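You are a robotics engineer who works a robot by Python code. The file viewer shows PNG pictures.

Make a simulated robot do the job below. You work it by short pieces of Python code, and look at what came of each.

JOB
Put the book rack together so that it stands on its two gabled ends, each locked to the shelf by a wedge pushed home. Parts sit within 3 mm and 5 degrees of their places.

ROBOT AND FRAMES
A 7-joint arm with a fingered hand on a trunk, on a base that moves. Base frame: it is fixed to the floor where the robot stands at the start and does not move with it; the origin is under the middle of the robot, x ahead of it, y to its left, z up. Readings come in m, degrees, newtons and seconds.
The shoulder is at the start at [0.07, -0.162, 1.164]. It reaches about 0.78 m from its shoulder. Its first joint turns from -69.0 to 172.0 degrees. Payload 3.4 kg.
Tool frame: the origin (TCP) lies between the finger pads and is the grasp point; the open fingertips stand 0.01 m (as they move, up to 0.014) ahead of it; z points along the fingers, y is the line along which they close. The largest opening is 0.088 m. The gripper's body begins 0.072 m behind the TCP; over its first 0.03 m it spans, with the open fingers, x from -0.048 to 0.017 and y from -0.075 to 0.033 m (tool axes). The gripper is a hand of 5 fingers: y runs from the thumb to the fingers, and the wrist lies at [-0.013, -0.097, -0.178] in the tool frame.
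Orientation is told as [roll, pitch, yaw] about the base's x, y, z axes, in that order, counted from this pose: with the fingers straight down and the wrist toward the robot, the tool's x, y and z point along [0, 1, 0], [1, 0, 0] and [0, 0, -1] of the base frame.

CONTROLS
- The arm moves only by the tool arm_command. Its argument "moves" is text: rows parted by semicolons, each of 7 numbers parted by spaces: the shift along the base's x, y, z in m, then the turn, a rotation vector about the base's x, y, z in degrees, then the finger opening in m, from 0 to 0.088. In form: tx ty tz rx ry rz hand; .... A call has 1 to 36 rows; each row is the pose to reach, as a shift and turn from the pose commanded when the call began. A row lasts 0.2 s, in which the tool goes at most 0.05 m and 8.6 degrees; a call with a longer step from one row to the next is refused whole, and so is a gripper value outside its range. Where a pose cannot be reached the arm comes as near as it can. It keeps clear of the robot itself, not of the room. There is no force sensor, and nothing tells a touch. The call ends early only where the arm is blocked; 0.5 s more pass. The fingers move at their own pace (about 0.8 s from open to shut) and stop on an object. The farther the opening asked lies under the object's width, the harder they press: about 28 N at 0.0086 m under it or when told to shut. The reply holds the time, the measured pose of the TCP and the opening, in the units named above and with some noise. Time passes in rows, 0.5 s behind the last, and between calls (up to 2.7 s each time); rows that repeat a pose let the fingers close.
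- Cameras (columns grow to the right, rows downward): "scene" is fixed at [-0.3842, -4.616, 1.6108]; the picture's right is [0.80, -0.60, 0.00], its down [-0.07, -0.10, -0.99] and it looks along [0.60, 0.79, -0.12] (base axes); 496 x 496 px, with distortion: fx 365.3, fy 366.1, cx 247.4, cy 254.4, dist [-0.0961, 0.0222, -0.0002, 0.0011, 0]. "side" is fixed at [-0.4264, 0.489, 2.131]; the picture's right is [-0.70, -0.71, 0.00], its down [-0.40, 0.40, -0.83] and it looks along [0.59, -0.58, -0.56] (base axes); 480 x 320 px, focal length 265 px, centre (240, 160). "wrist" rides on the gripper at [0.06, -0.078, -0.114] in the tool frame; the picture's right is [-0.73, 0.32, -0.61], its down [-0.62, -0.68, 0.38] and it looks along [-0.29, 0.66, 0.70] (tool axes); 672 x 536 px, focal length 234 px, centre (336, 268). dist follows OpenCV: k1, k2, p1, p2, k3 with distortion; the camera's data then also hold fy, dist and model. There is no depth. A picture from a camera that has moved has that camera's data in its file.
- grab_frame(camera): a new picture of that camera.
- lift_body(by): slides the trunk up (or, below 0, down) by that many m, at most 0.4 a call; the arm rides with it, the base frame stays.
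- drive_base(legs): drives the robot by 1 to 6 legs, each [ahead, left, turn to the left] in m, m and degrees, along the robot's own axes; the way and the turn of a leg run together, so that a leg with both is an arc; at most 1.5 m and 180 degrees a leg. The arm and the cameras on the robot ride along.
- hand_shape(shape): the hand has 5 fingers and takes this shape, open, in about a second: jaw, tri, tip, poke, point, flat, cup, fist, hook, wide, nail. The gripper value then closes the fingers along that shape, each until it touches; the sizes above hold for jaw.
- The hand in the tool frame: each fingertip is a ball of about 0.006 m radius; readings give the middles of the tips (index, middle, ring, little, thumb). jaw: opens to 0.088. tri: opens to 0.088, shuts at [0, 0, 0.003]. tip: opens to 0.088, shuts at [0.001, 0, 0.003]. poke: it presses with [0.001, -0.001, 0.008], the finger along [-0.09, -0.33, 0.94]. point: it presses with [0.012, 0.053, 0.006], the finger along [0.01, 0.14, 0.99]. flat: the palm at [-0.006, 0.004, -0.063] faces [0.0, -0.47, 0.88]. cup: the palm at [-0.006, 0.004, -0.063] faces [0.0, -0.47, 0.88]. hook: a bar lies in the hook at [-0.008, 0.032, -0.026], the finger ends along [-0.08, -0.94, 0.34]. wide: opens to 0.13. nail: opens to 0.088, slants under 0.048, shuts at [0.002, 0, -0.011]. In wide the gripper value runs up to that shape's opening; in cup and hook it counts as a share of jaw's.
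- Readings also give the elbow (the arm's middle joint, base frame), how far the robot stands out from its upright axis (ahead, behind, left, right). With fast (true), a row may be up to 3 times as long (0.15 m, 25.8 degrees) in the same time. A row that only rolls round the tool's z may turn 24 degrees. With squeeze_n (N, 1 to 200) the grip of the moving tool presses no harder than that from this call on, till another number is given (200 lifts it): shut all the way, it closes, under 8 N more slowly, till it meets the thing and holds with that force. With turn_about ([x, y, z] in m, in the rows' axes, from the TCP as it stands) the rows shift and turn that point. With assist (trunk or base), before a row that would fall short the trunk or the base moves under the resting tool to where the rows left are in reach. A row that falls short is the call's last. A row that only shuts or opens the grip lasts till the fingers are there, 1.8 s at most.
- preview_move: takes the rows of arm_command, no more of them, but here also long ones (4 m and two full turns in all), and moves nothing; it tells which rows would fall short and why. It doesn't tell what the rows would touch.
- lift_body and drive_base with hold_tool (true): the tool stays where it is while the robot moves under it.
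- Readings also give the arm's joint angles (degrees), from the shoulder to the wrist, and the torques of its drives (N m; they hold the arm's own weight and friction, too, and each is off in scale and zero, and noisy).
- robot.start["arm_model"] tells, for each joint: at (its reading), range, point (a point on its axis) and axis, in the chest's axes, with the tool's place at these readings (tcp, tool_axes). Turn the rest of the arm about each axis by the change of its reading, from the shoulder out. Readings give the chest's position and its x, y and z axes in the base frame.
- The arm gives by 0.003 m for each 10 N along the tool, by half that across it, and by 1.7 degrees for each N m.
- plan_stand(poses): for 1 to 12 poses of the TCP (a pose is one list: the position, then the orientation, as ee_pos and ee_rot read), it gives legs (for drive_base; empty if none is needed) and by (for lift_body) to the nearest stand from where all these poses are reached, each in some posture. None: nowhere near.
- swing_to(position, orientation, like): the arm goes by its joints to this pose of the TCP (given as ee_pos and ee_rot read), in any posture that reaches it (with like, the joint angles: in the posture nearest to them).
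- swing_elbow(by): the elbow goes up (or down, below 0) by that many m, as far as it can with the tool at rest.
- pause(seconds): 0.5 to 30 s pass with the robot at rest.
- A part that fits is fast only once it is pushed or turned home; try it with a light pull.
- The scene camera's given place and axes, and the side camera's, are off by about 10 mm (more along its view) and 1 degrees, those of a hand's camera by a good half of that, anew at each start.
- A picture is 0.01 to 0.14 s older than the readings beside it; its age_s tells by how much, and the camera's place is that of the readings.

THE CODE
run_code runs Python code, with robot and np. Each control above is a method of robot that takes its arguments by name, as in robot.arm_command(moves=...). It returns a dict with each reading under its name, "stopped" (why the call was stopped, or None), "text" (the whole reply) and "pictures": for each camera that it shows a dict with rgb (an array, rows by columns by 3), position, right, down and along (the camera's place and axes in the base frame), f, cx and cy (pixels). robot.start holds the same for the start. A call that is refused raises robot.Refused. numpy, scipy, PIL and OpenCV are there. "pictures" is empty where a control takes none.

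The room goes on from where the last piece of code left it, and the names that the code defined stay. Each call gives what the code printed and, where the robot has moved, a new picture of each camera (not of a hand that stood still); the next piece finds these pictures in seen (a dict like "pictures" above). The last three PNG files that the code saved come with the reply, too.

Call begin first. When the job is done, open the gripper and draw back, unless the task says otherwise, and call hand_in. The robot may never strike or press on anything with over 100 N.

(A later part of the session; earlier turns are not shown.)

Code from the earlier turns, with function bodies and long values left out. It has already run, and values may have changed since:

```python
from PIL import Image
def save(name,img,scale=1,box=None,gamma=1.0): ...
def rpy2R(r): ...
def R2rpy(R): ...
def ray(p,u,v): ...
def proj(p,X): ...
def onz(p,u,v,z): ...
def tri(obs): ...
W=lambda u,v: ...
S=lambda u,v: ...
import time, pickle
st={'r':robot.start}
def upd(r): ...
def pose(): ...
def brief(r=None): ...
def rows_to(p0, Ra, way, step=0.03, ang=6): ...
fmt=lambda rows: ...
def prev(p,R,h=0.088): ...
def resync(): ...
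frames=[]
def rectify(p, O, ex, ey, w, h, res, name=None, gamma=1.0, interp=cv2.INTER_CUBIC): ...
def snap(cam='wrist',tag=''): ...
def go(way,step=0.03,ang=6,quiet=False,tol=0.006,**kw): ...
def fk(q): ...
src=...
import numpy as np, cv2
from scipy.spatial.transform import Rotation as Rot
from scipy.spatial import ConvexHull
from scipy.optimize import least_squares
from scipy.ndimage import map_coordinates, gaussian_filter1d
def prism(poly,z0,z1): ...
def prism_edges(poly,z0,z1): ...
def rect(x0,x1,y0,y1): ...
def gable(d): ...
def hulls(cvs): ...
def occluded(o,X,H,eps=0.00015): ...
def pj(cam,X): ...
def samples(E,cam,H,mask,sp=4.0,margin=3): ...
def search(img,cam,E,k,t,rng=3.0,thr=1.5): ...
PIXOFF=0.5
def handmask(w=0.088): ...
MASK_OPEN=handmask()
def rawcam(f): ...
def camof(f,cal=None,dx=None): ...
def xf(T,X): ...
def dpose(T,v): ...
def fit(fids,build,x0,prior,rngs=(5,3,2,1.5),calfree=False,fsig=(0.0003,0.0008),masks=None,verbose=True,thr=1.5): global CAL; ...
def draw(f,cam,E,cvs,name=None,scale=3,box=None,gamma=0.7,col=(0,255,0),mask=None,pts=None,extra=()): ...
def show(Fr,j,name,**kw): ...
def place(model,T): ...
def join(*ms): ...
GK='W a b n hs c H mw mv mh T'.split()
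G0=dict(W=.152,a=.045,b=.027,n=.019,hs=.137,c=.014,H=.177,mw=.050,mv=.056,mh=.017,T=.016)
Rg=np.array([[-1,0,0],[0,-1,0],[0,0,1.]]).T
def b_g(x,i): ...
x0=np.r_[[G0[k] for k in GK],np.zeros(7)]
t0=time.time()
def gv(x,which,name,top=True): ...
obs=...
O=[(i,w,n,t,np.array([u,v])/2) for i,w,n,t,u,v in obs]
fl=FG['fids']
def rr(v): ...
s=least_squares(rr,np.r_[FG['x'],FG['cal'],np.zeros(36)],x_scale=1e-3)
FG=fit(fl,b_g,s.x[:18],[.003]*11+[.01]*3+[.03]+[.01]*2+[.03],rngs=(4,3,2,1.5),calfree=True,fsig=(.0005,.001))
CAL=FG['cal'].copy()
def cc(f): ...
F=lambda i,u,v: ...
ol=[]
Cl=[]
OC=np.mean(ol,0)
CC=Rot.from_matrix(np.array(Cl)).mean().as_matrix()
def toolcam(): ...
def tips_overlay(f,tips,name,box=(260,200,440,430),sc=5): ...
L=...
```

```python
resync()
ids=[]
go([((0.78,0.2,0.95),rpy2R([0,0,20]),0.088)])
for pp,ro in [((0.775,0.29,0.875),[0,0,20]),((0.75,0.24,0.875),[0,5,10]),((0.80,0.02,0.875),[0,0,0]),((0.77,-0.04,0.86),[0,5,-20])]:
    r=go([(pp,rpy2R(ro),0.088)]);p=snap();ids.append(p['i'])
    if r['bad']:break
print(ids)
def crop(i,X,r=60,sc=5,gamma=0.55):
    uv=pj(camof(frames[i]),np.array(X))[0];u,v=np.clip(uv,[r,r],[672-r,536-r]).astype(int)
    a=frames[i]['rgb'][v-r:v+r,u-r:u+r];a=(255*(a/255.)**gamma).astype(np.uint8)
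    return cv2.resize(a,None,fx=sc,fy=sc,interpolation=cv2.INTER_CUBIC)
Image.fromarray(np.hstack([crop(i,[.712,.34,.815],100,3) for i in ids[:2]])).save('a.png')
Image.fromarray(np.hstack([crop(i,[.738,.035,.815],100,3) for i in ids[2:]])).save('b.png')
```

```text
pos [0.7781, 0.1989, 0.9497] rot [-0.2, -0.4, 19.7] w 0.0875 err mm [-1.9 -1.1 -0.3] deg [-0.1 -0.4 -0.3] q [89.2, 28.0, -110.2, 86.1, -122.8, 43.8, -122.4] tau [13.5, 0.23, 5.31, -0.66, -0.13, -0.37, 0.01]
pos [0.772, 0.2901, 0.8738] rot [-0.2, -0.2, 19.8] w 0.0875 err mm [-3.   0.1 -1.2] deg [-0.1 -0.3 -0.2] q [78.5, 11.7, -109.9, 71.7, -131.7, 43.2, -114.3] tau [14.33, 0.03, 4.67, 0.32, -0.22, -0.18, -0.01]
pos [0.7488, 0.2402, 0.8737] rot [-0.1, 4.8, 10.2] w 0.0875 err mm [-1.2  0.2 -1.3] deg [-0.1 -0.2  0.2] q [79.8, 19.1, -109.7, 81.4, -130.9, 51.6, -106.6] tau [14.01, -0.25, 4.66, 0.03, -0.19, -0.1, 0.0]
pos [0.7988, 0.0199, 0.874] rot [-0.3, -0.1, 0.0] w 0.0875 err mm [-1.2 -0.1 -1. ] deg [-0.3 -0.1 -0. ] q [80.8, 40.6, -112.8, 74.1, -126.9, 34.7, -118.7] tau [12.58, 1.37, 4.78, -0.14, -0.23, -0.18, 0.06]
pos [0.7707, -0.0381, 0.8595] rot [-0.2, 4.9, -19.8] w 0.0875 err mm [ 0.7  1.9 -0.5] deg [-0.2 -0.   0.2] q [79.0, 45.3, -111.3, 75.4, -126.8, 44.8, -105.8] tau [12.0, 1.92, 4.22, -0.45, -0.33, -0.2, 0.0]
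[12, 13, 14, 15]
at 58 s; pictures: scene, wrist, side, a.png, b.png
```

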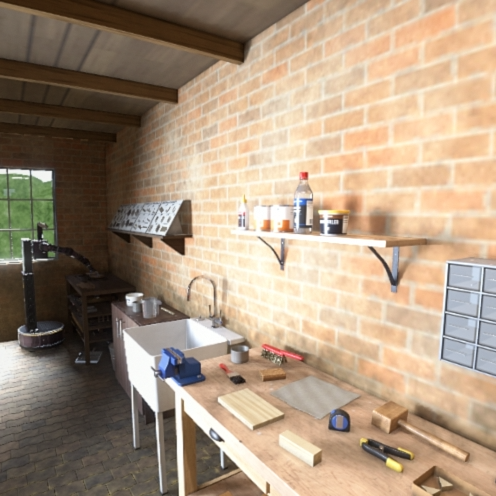

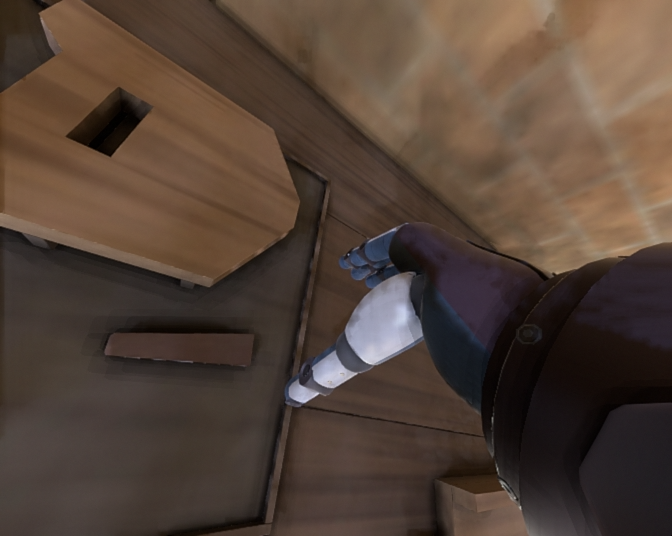

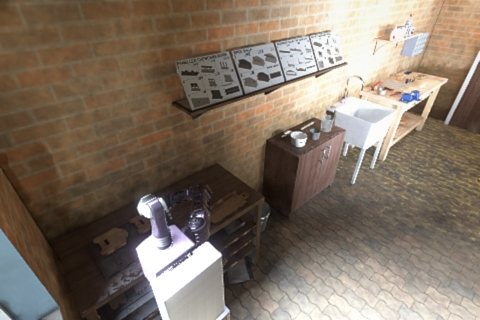

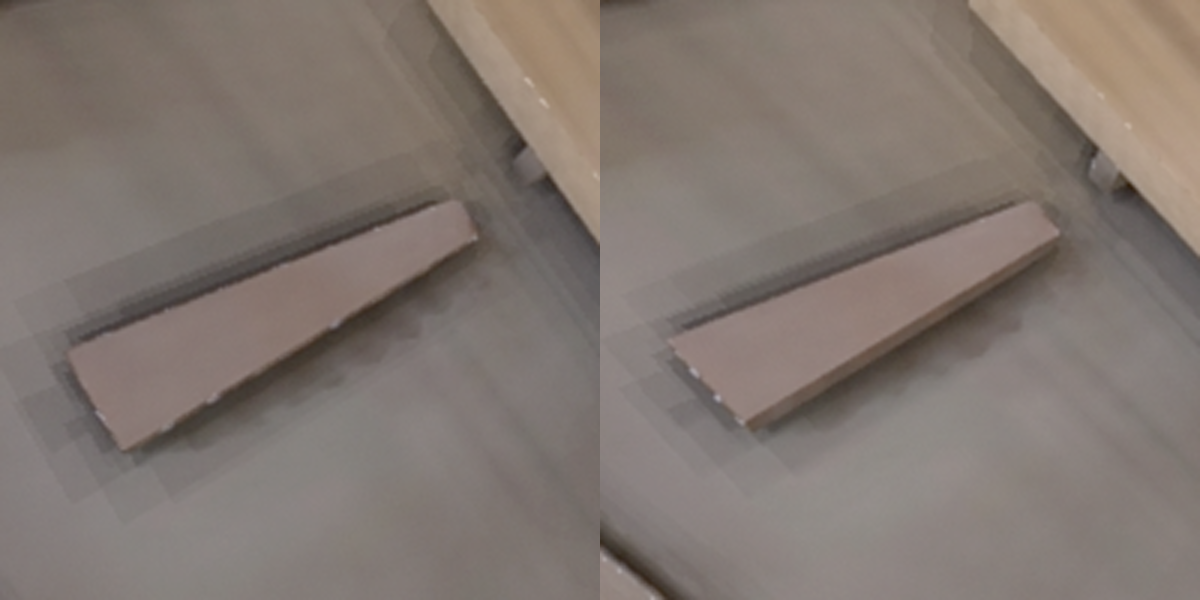

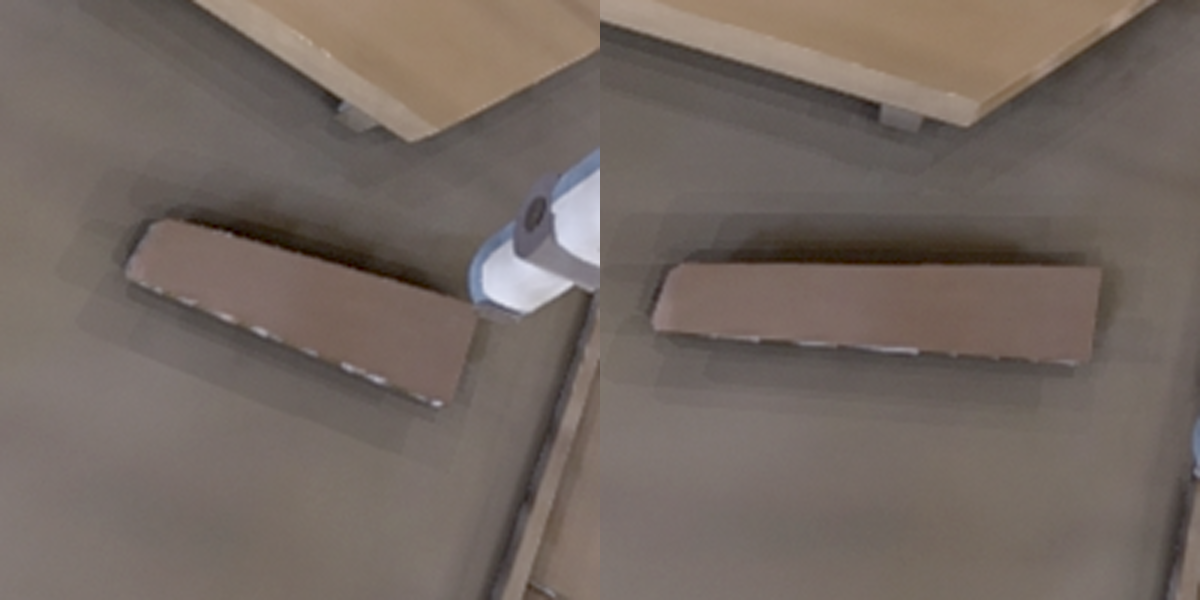

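```python
# wedge frame: origin centre of big end, y toward the tip, x across the taper, z thickness
def wedge(d):
    L,B,S,T,o,ch=[d[k] for k in 'L B S T o ch'.split()]
    poly=[(-B/2,0),(B/2,0),(o+S/2,L-ch),(o-S/2,L-ch)]
    E=[]
    for z in(-T/2,T/2):
        E+=[[[*poly[0],z],[*poly[1],z]],[[*poly[1],z],[*poly[2],z]],[[*poly[3],z],[*poly[0],z]]]
    E+=[[[*poly[i],-T/2],[*poly[i],T/2]] for i in(0,1)]
    c=0.001
    tip=[(o+S/2-c,L,T/2-c),(o-S/2+c,L,T/2-c),(o-S/2+c,L,-T/2+c),(o+S/2-c,L,-T/2+c)]
    E+=[[tip[i],tip[(i+1)%4]] for i in range(4)]
    return np.array(E,float),[np.vstack([prism(poly,-T/2,T/2),tip])]
WK='L B S T o ch'.split();W0=dict(L=.075,B=.021,S=.011,T=.012,o=0,ch=.002)
Rz=lambda a:Rot.from_euler('z',a,degrees=True).as_matrix()
Rx=lambda a:Rot.from_euler('x',a,degrees=True).as_matrix()
Ry=lambda a:Rot.from_euler('y',a,degrees=True).as_matrix()
def b_w(x,i):
    d=dict(zip(WK,x[18:24]));d2=dict(d,o=x[24])
    T1=dpose((np.array([.741,-.0015,.812]),Rz(7)),np.r_[x[25:28],0,0,x[28]]);T2=dpose((np.array([.675,.3435,.812]),Rz(-94)),np.r_[x[29:31],x[27],0,0,x[31]])
    return join(b_g(x[:18],i),place(wedge(d),T1),place(wedge(d2),T2))
x0=np.r_[FG['x'],[W0[k] for k in WK],0,np.zeros(7)]
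t0=time.time()
FW=fit([6,7,8,9,10,11,12,13,14,15],b_w,x0,[.003]*11+[.01]*3+[.03]+[.01]*2+[.03]+[.003]*5+[.0001,.004]+[.005]*3+[.1]+[.005]*2+[.1],rngs=(5,3,2,1.5),calfree=True,fsig=(.0005,.001))
print(time.time()-t0);print(FW['x'][:18]*1000);print(FW['x'][18:]*1000,FW['sd'][18:]*1000);print('cal',FW['cal']*1000,FW['sdcal']*1000);print(FW['dx']*1000)
show(FW,6,'a.png',box=(0,250,220,450),scale=5);show(FW,9,'b.png',box=(80,280,280,400),scale=6);show(FW,3,'c.png',box=(0,120,200,230),scale=6);
```

```text
fit n [421, 528, 416, 496, 517, 662, 433, 444, 522, 505] mad px [0.1, 0.11, 0.09, 0.14, 0.14, 0.11, 0.15, 0.09, 0.13, 0.13]
50.79683709144592
[149.8144  44.1291  27.9711  17.9921 134.8043  13.9667 174.7332  50.3534  54.0331  18.4397  17.9209  -8.9025   2.4298  13.1822   2.4923 -10.4634  -0.4874
   2.4377]
[ 74.9022  20.8681  11.2303  11.6836  -0.0265   1.9997  -0.4042   1.7221  -2.956    0.079   21.0144   1.5396  -0.1965 -13.9671] [ 0.1611  0.0997  0.088   0.1365  1.2037  0.1     0.7686  0.5627  0.7427  0.7058 16.4454  0.5978  0.672  10.4134]
cal [  2.497   -2.1625 -10.9689   7.0871  -8.5564  -4.8819   2.2139] [0.771  0.5588 0.6706 0.9619 0.832  0.8533 1.0501]
[[ 0.6338 -0.3916  0.8544 -0.1392 -1.0464  0.182 ]
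 [ 0.0679  0.6913 -0.6579 -0.2092  0.4658 -0.903 ]
 [ 0.3606 -0.2842 -0.0195 -0.404  -0.436   0.2035]
 [ 0.4226  0.2412  0.2892 -0.6388  0.536   0.4669]
 [-0.522  -0.1821 -0.5893 -0.0623  0.7119  0.3039]
 [ 0.1259 -0.1265 -0.0868 -0.5367 -0.0831 -0.0736]
 [-0.3923  0.5109 -0.1536  0.3044  0.4555  0.303 ]
 [ 0.1149 -0.7975 -0.488  -0.2426  0.0401  0.1362]
 [-1.2404  0.996  -0.1626  0.385   0.04    0.242 ]
 [ 0.3934 -0.6243  1.0157  0.0509 -1.5236 -0.8861]]
at 58 s; pictures: a.png, b.png, c.png
```

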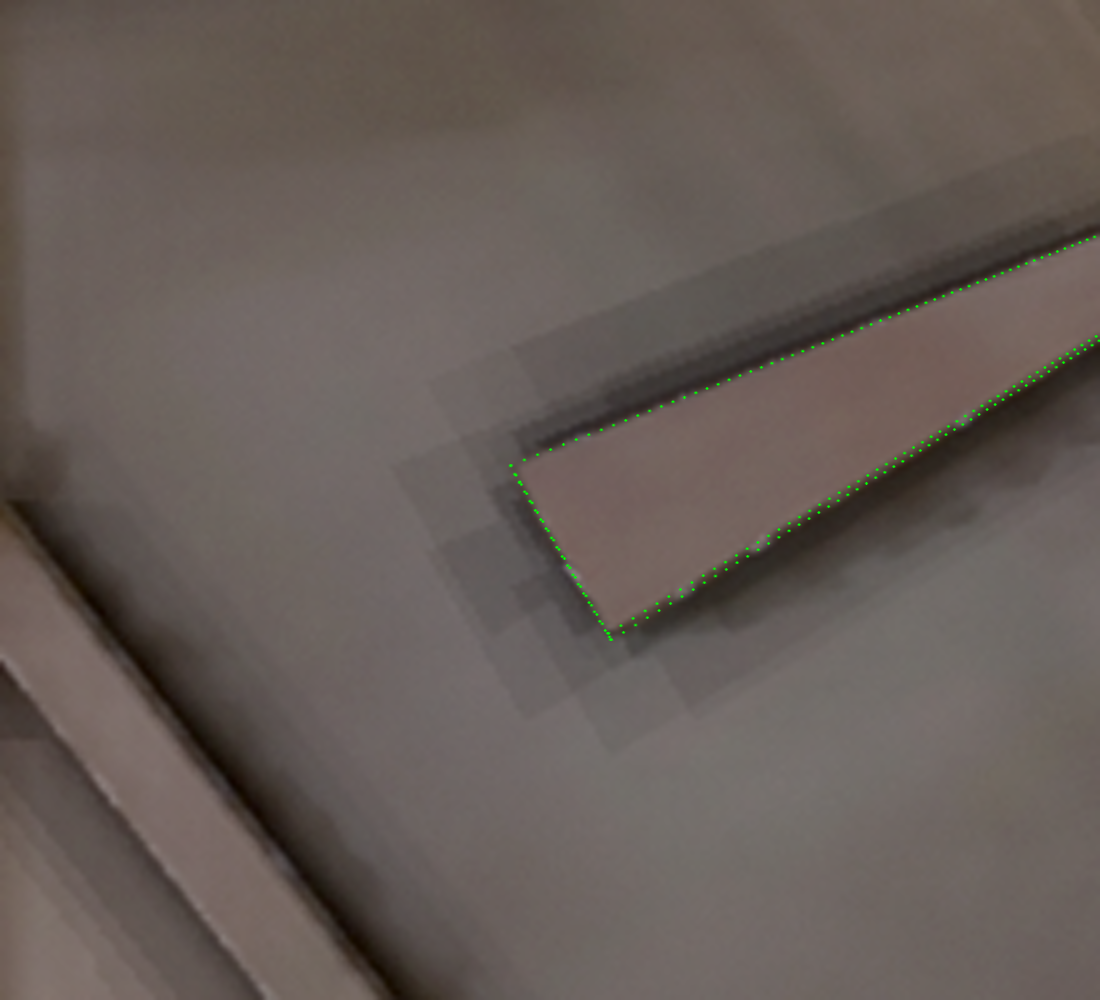

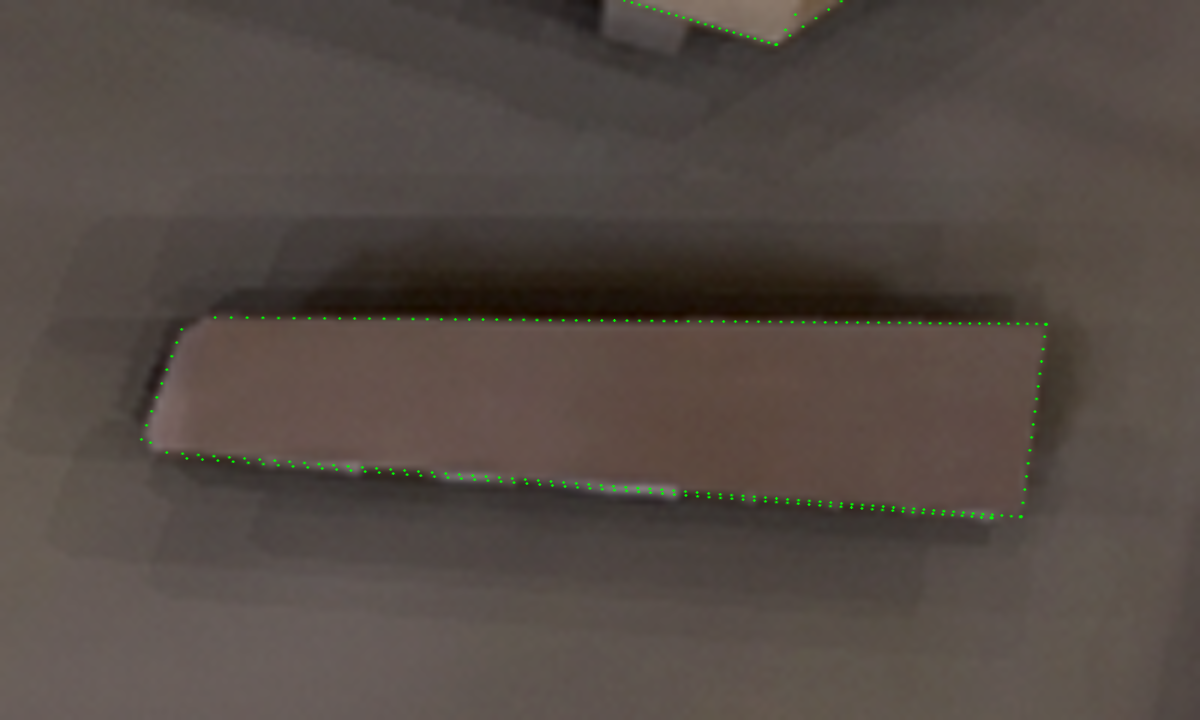

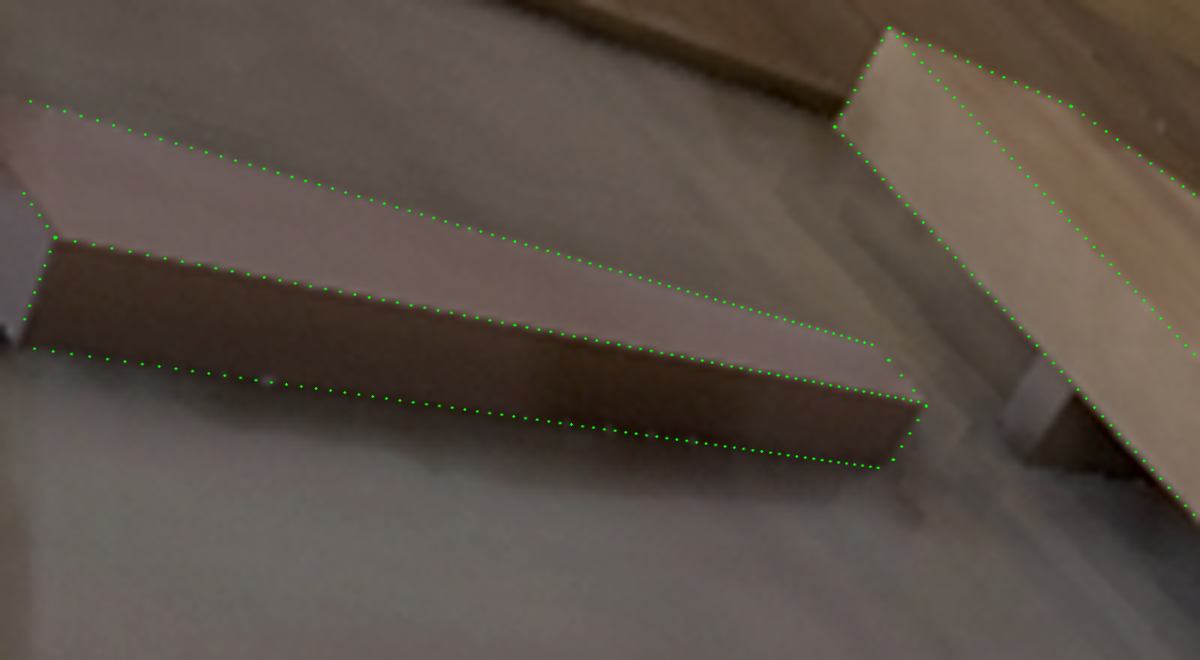

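```python
CAL=FW['cal'].copy()
for j,i in enumerate(FW['fids']):
    f=frames[i];R=rpy2R(f['rot']);o,C=rawcam(f)
    print(i,np.round(FW['dx'][j]*1000,1),np.round((f['ee']+R@OC-o)*1000,1),np.round(Rot.from_matrix(R@CC@C.T).as_rotvec()*1000,1),'cmd',np.round((f['cp']+f['cR']@OC-o)*1000,1))
GD=dict(W=.150,a=.044,b=.028,n=.018,hs=.135,c=.014,H=.175,mw=.0503,mv=.054,mh=.0183,T=.018)
WD=dict(L=.075,B=.021,S=.0112,T=.012,o=0,ch=.002)
GM=gable(GD);WM=wedge(WD)
x=FW['x']
TA=dpose((np.array([.858,.1675,.818]),Rg),np.r_[x[11:14],0,0,x[14]]);TB=dpose((np.array([.859,.394,.818]),Rg),np.r_[x[15:17],x[13],0,0,x[17]])
TW1=dpose((np.array([.741,-.0015,.812]),Rz(7)),np.r_[x[25:28],0,0,x[28]]);TW2=dpose((np.array([.675,.3435,.812]),Rz(-94)),np.r_[x[29:31],x[27],0,0,x[31]])
print(TA[0],TB[0],TW1[0],TW2[0])
go([((0.72,-0.06,0.96),rpy2R([0,0,0]),0.088)])
r=upd(robot.drive_base(legs=[[-0.04,-0.55,0]])); brief(); resync()
ids=[]
for pp,ro in [((0.64,-0.65,0.90),[0,0,0]),((0.62,-0.55,0.90),[0,0,-20]),((0.64,-0.28,0.89),[0,0,10]),((0.58,-0.20,0.87),[0,-20,0])]:
    r=go([(pp,rpy2R(ro),0.088)]);p=snap();ids.append(p['i'])
    if r['bad']:break
print(ids)
for n,i in zip('abc',[ids[0],ids[2],ids[3]]): save(n+'.png',frames[i]['rgb'],2,None,0.7)
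```

```text
6 [ 0.6 -0.4  0.9 -0.1 -1.   0.2] [ 0.5 -1.1  1. ] [ 1.1 -0.7  0.9] cmd [ 0.2 -2.5  1.2]
7 [ 0.1  0.7 -0.7 -0.2  0.5 -0.9] [ 1.7  0.9 -1.5] [-0.9  2.5 -0.8] cmd [-0.3 -1.6 -0.6]
8 [ 0.4 -0.3 -0.  -0.4 -0.4  0.2] [-0.2 -1.3 -0.2] [ 0.9 -1.4 -1.1] cmd [-1.  -2.9  0.6]
9 [ 0.4  0.2  0.3 -0.6  0.5  0.5] [ 0.7  1.  -0.3] [-1.3 -0.  -0.9] cmd [ 0.6  0.1 -0.6]
10 [-0.5 -0.2 -0.6 -0.1  0.7  0.3] [-0.3  1.  -0.3] [-1.7 -0.3 -0.1] cmd [-0.4 -1.8 -1.4]
11 [ 0.1 -0.1 -0.1 -0.5 -0.1 -0.1] [ 0.8 -0.8  0.4] [-0.3  2.9 -0.6] cmd [ 0.8 -0.8  0.4]
12 [-0.4  0.5 -0.2  0.3  0.5  0.3] [-1.3  0.9 -0.1] [ 1.2  0.2 -0.5] cmd [2.1 0.2 1.6]
13 [ 0.1 -0.8 -0.5 -0.2  0.   0.1] [ 0.3  0.7 -1. ] [ 0.2 -0.2 -1.9] cmd [2.2 0.6 0.6]
14 [-1.2  1.  -0.2  0.4  0.   0.2] [-1.9  1.1 -0.4] [ 1.  -1.8  0.8] cmd [-0.5  0.6  1.1]
15 [ 0.4 -0.6  1.   0.1 -1.5 -0.9] [1.7 0.7 0.4] [-1.8 -1.7 -0.5] cmd [ 1.3 -1.5  1.2]
[0.8491 0.1699 0.8312] [0.8485 0.3935 0.8312] [ 0.7427 -0.0045  0.8121] [0.6765 0.3433 0.8121]
pos [0.7196, -0.0587, 0.96] rot [-0.4, -0.4, 0.1] w 0.0875 err mm [-0.4  1.3  0. ] deg [-0.4 -0.4  0.1] q [92.9, 65.3, -113.2, 99.9, -123.9, 42.2, -126.9] tau [9.6, -0.59, 5.27, -0.21, -0.13, -0.26, 0.01]
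t 63.7 pos [0.6759, -0.6108, 0.959] rot [-0.3, -0.2, -0.5] w 0.0875 stopped None 
  q [92.9, 65.2, -113.2, 99.7, -123.8, 42.2, -126.9] tau [9.41, 0.06, 5.33, -0.01, -0.24, -0.32, 0.04] elbow [0.3597, -0.7339, 1.2326] base [0.1354, -0.3015, -0.6]
pos [0.6396, -0.6498, 0.9013] rot [-0.3, -0.1, 0.0] w 0.0875 err mm [-0.4  0.2  1.3] deg [-0.3 -0.1 -0. ] q [84.7, 70.5, -114.8, 98.3, -131.1, 32.4, -125.9] tau [8.89, 0.66, 5.09, 0.05, -0.12, -0.26, 0.04]
pos [0.6191, -0.5494, 0.9008] rot [0.0, 0.0, -20.2] w 0.0875 err mm [-0.9  0.6  0.8] deg [ 0.   0.  -0.2] q [78.5, 59.7, -108.4, 114.9, -148.8, 65.8, -83.7] tau [9.76, 1.98, 4.55, 0.77, -0.33, -0.06, 0.02]
pos [0.6401, -0.2792, 0.89] rot [-0.1, 0.2, 10.3] w 0.0875 err mm [0.1 0.8 0. ] deg [-0.1  0.2  0.3] q [76.6, 20.7, -106.5, 100.8, -146.2, 66.4, -91.6] tau [11.83, 0.4, 4.89, 1.26, -0.5, -0.09, 0.08]
pos [0.579, -0.1984, 0.8716] rot [0.1, -20.0, -0.1] w 0.0875 err mm [-1.   1.6  1.6] deg [ 0.1 -0.  -0.1] q [94.6, -20.8, -145.0, 103.3, -144.4, 80.8, -26.5] tau [10.14, -0.11, 2.47, -0.16, -0.35, 0.56, 0.09]
[16, 17, 18, 19]
at 70 s; pictures: scene, wrist, side, a.png, b.png, c.png
```

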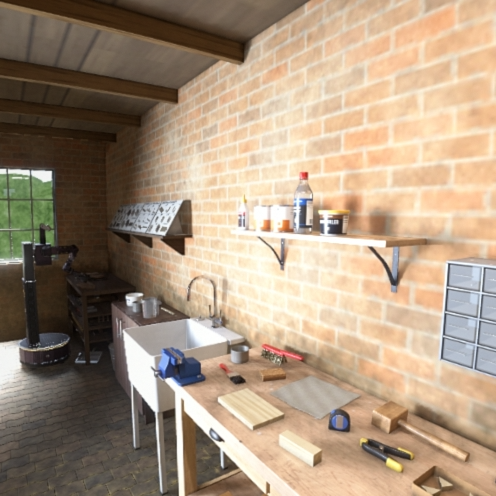

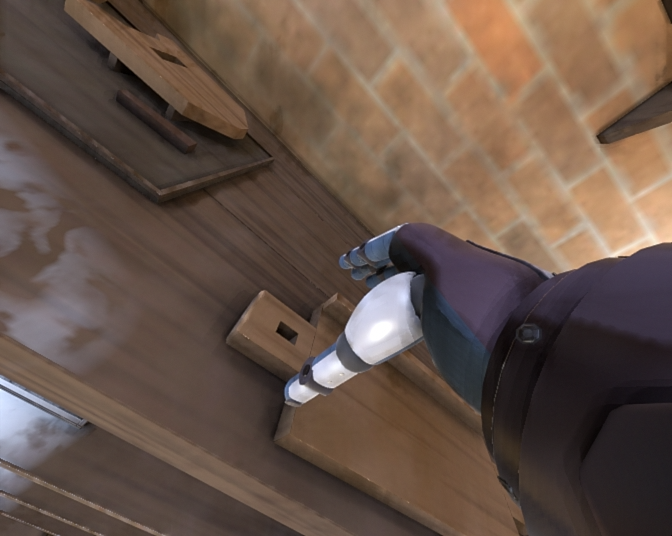

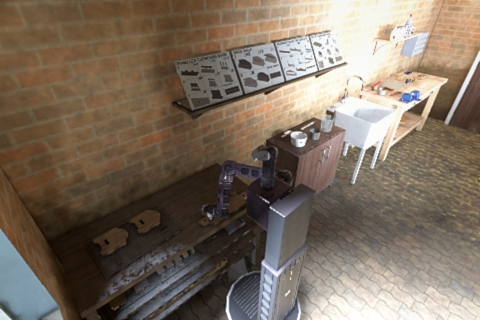

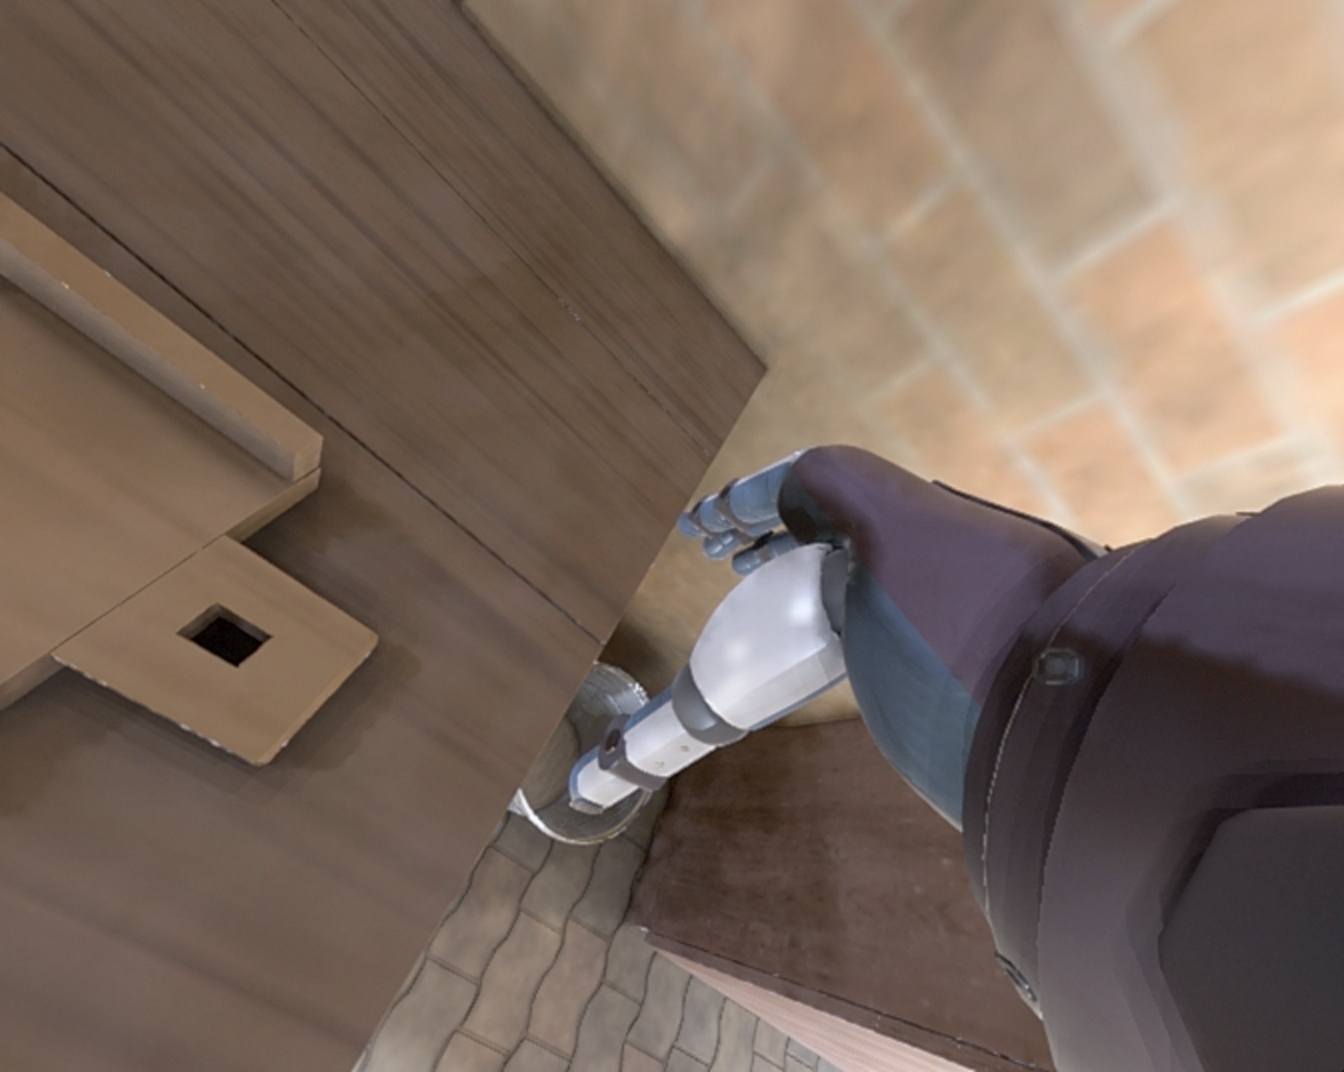

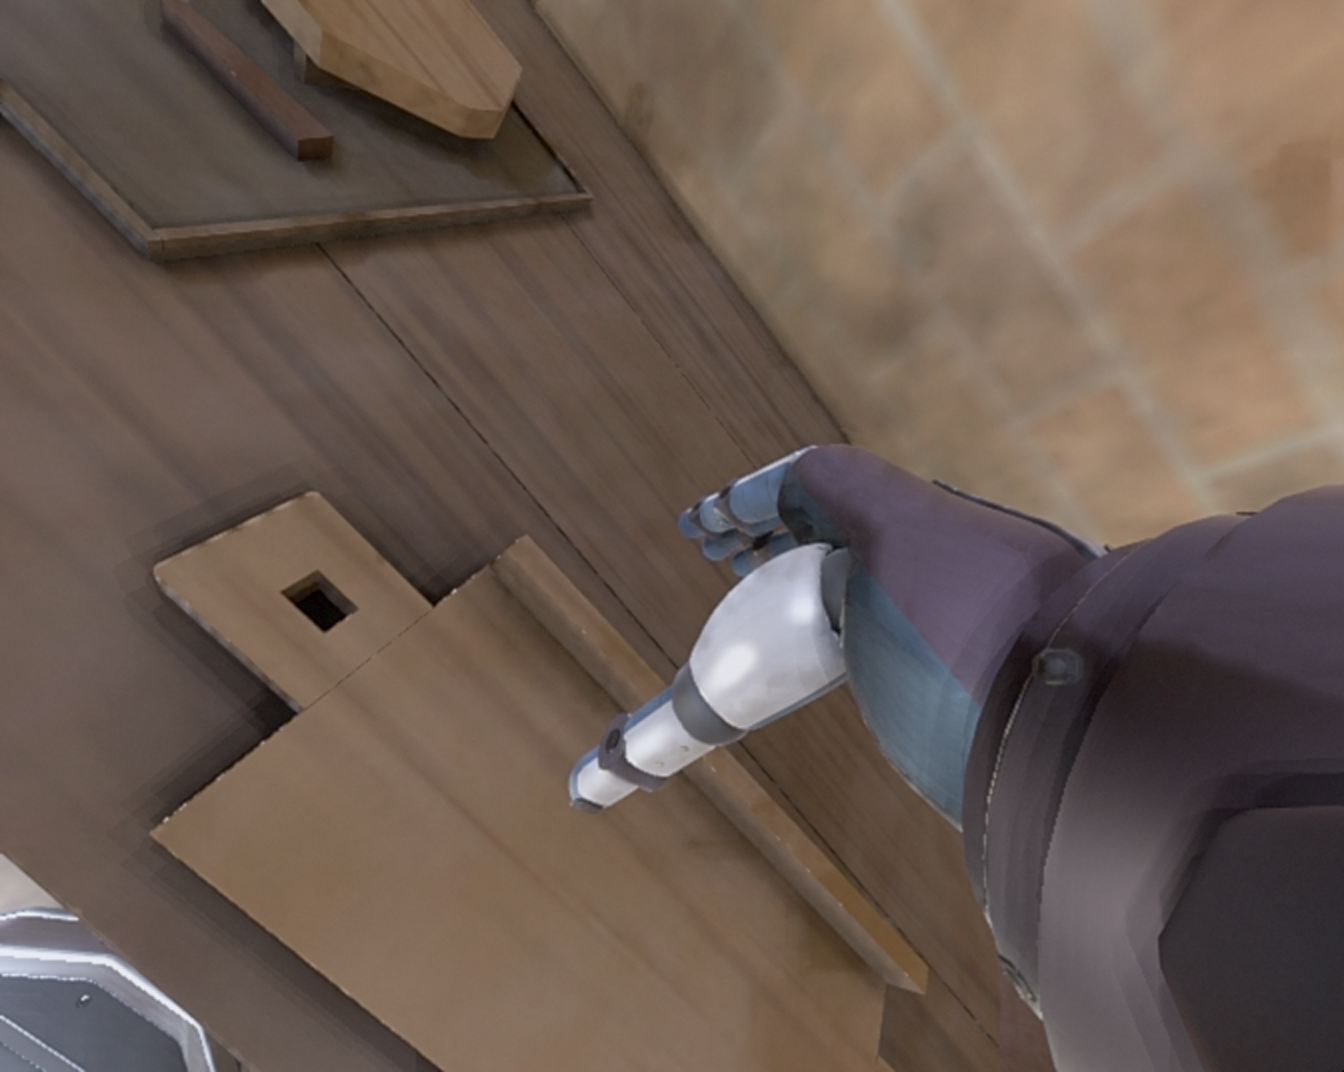

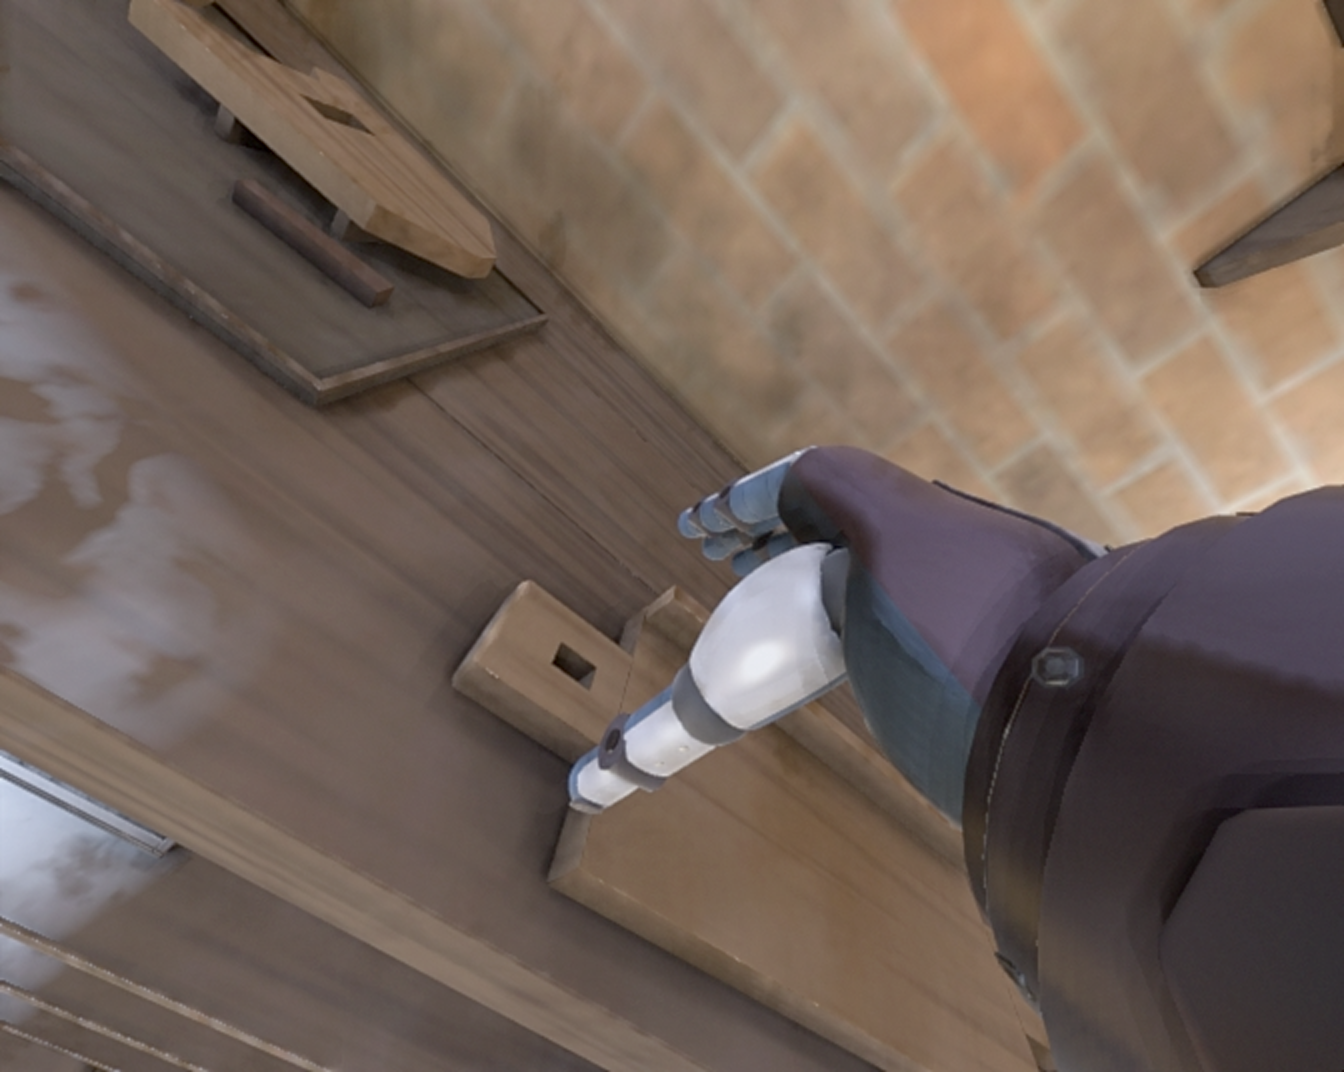

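```python
MIX=[0.0]
def rawcam(f):
    C=np.array([f['right'],f['down'],f['along']]).T;C=Rot.from_matrix(C).as_matrix();o=np.array(f['position'])
    m=MIX[0]
    if m==0: return o,C
    key=('raw',m)
    if key not in f:
        R=rpy2R(f['rot']);o2=f['ee']+R@OC
        f[key]=(o+m*(o2-o),Rot.from_rotvec(m*Rot.from_matrix(R@CC@C.T).as_rotvec()).as_matrix()@C)
    return f[key]
# shelf frame: origin centre of the underside, y along, x toward the rail, z up
def shelf(d):
    L,W,T,tw,tl,tt,h0,h1,hw,rw,rh,hb,ch=[d[k] for k in SK]
    E=prism_edges(rect(-W/2,W/2,-L/2,L/2),0,T)+prism_edges(rect(W/2-rw,W/2,-L/2,L/2),T,T+rh)
    cv=[prism(rect(-W/2,W/2,-L/2,L/2),0,T),prism(rect(W/2-rw,W/2,-L/2,L/2),T,T+rh)]
    z0,z1=T/2-tt/2,T/2+tt/2
    for s in(-1,1):
        y=lambda v:s*(L/2+v)
        for xx in(-tw/2,tw/2):
            for z in(z0,z1): E.append([[xx,y(0),z],[xx,y(tl-ch),z]])
        tip=[(-tw/2+ch,y(tl),z0+ch),(tw/2-ch,y(tl),z0+ch),(tw/2-ch,y(tl),z1-ch),(-tw/2+ch,y(tl),z1-ch)]
        E+=[[tip[i],tip[(i+1)%4]] for i in range(4)]
        top=[(-hw/2,y(h0),z1),(hw/2,y(h0),z1),(hw/2,y(h1),z1),(-hw/2,y(h1),z1)];bot=[(-hw/2,y(h0),z0),(hw/2,y(h0),z0),(hw/2,y(hb),z0),(-hw/2,y(hb),z0)]
        for i in range(4): E+=[[top[i],top[(i+1)%4]],[bot[i],bot[(i+1)%4]],[top[i],bot[i]]]
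        cv+=[prism(rect(-tw/2,tw/2,y(0),y(h0)),z0,z1),prism(rect(-tw/2,-hw/2,y(h0),y(h1)),z0,z1),prism(rect(hw/2,tw/2,y(h0),y(h1)),z0,z1),np.vstack([prism(rect(-tw/2,tw/2,y(h1),y(tl-ch)),z0,z1),tip])]
    return np.array(E,float),cv
SK='L W T tw tl tt h0 h1 hw rw rh hb ch'.split()
for n,o in [('fl',[F(18,152,833),F(19,566,868)]),('rail l',[F(18,529,535),F(19,676,586)]),('hole l',[F(18,320,600),F(19,574,665)]),('rail r',[F(16,324,437),F(3,594,668),F(18,928,968)]),('hole r',[F(16,225,634),F(4,733,868)]),('fr',[F(3,481,860),F(4,681,960),F(5,825,1034)]),('tip l',[F(18,310,491),F(19,527,580)]),('tbl corner',[F(3,618,1022),F(3,618,1022),F(16,768,369)][:2])][:-1]:
    print(n,tri(o))
print(onz(*F(3,618,1022),0.801),onz(*F(16,768,369),0.801),onz(*F(16,355,1070),0.801),onz(*F(18,0,853),0.801),onz(*F(19,0,675),0.801),onz(*F(5,0,616),0.801))
```

```text
fl (array([ 0.5305, -0.2199,  0.8118]), [array([ 0.5, -1.8]), array([0.5, 1.5])])
rail l (array([ 0.6604, -0.2245,  0.8387]), [array([ 0. , -0.1]), array([0. , 0.1])])
hole l (array([ 0.5953, -0.1952,  0.8175]), [array([ 0. , -0.3]), array([0.1, 0.2])])
rail r (array([ 0.6544, -0.5199,  0.8395]), [array([-0.2,  0. ]), array([0. , 0.1]), array([ 0. , -0.2])])
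hole r (array([ 0.5895, -0.5449,  0.8174]), [array([ 0.8, -0.8]), array([-0.1,  0.4])])
fr (array([ 0.5264, -0.5196,  0.8163]), [array([ 0.3, -1. ]), array([0.4, 0.5]), array([-0.4,  0.4])])
tip l (array([ 0.619 , -0.1605,  0.8179]), [array([-0. , -0.4]), array([0.1, 0.3])])
[ 0.4851 -0.6607  0.801 ] [ 1.0552 -0.6937  0.801 ] [ 0.5095 -0.6611  0.801 ] [ 0.5113 -0.2003  0.801 ] [ 0.5168 -0.0795  0.801 ] [0.5249 0.0331 0.801 ]
at 70 s; pictures: none, as the robot has not moved
```

```python
S0=dict(L=.298,W=.13,T=.017,tw=.048,tl=.06,tt=.016,h0=.017,h1=.035,hw=.014,rw=.012,rh=.021,hb=.033,ch=.002)
def tablem(c,yaw):
    m=(np.array([[[0,0,0],[0,1.2,0]],[[0,0,0],[.58,0,0]]],float),[prism(rect(0,.6,0,1.25),-.03,0)])
    return place(m,(np.array(c),Rz(yaw)))
def b_s(x,i):
    T=dpose((np.array([.5925,-.371,.801]),Rz(-1.1)),np.r_[x[13:16],0,0,x[16]])
    return join(place(shelf(dict(zip(SK,x[:13]))),T),tablem([.485+x[17],-.66+x[18],.801+x[15]],-3.2+np.degrees(x[19])))
x0=np.r_[[S0[k] for k in SK],np.zeros(7)]
MIX[0]=0.5
FS=fit([3,4,5,16,17,18,19],b_s,x0,[.004]*12+[.001]+[.01]*3+[.03]+[.01,.01,.03],rngs=(6,4,3,2,1.5),fsig=(.0006,.001))
print(dict(zip(SK,np.round(FS['x'][:13]*1000,2).tolist())),FS['x'][13:],FS['sd']*1000);print(FS['dx']*1000)
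show(FS,3,'a.png',box=(0,200,220,400),scale=5.5);show(FS,6,'b.png',box=(200,270,420,470),scale=5.5);show(FS,5,'c.png',box=(50,220,300,440),scale=5);
```

```text
fit n [488, 474, 414, 505, 443, 434, 292] mad px [0.19, 0.16, 0.19, 0.16, 0.11, 0.14, 0.23]
{'L': 299.16, 'W': 130.22, 'T': 18.33, 'tw': 50.12, 'tl': 62.23, 'tt': 17.48, 'h0': 16.1, 'h1': 35.47, 'hw': 12.72, 'rw': 11.97, 'rh': 21.11, 'hb': 33.19, 'ch': 2.58} [-0.0008  0.0007 -0.0014  0.0045 -0.0015 -0.     -0.0006] [0.3977 0.1986 0.2053 0.1076 0.1398 0.2229 0.1146 0.1463 0.1168 0.0634 0.1212 0.2907 0.3958 0.2675 0.2623 0.4795 0.4378 0.3011 0.5696 0.4584]
[[ 0.2561  0.1093 -0.3973  0.1964  0.3359 -0.1513]
 [-0.0593 -0.0626 -0.1494  0.3884  0.3079 -0.892 ]
 [-0.4367 -0.0987  0.0752 -0.4729  0.7095 -0.606 ]
 [ 0.7568 -0.1087 -0.4527  0.0153  0.0332  1.4831]
 [-0.2249  0.0069  0.7028  0.2339  0.1268  0.1267]
 [-0.1415  0.1645  0.5103  0.5032  0.0143 -0.542 ]
 [-0.1467 -0.0124 -0.2844  0.9442  0.5372 -0.3403]]
at 70 s; pictures: a.png, b.png, c.png
```

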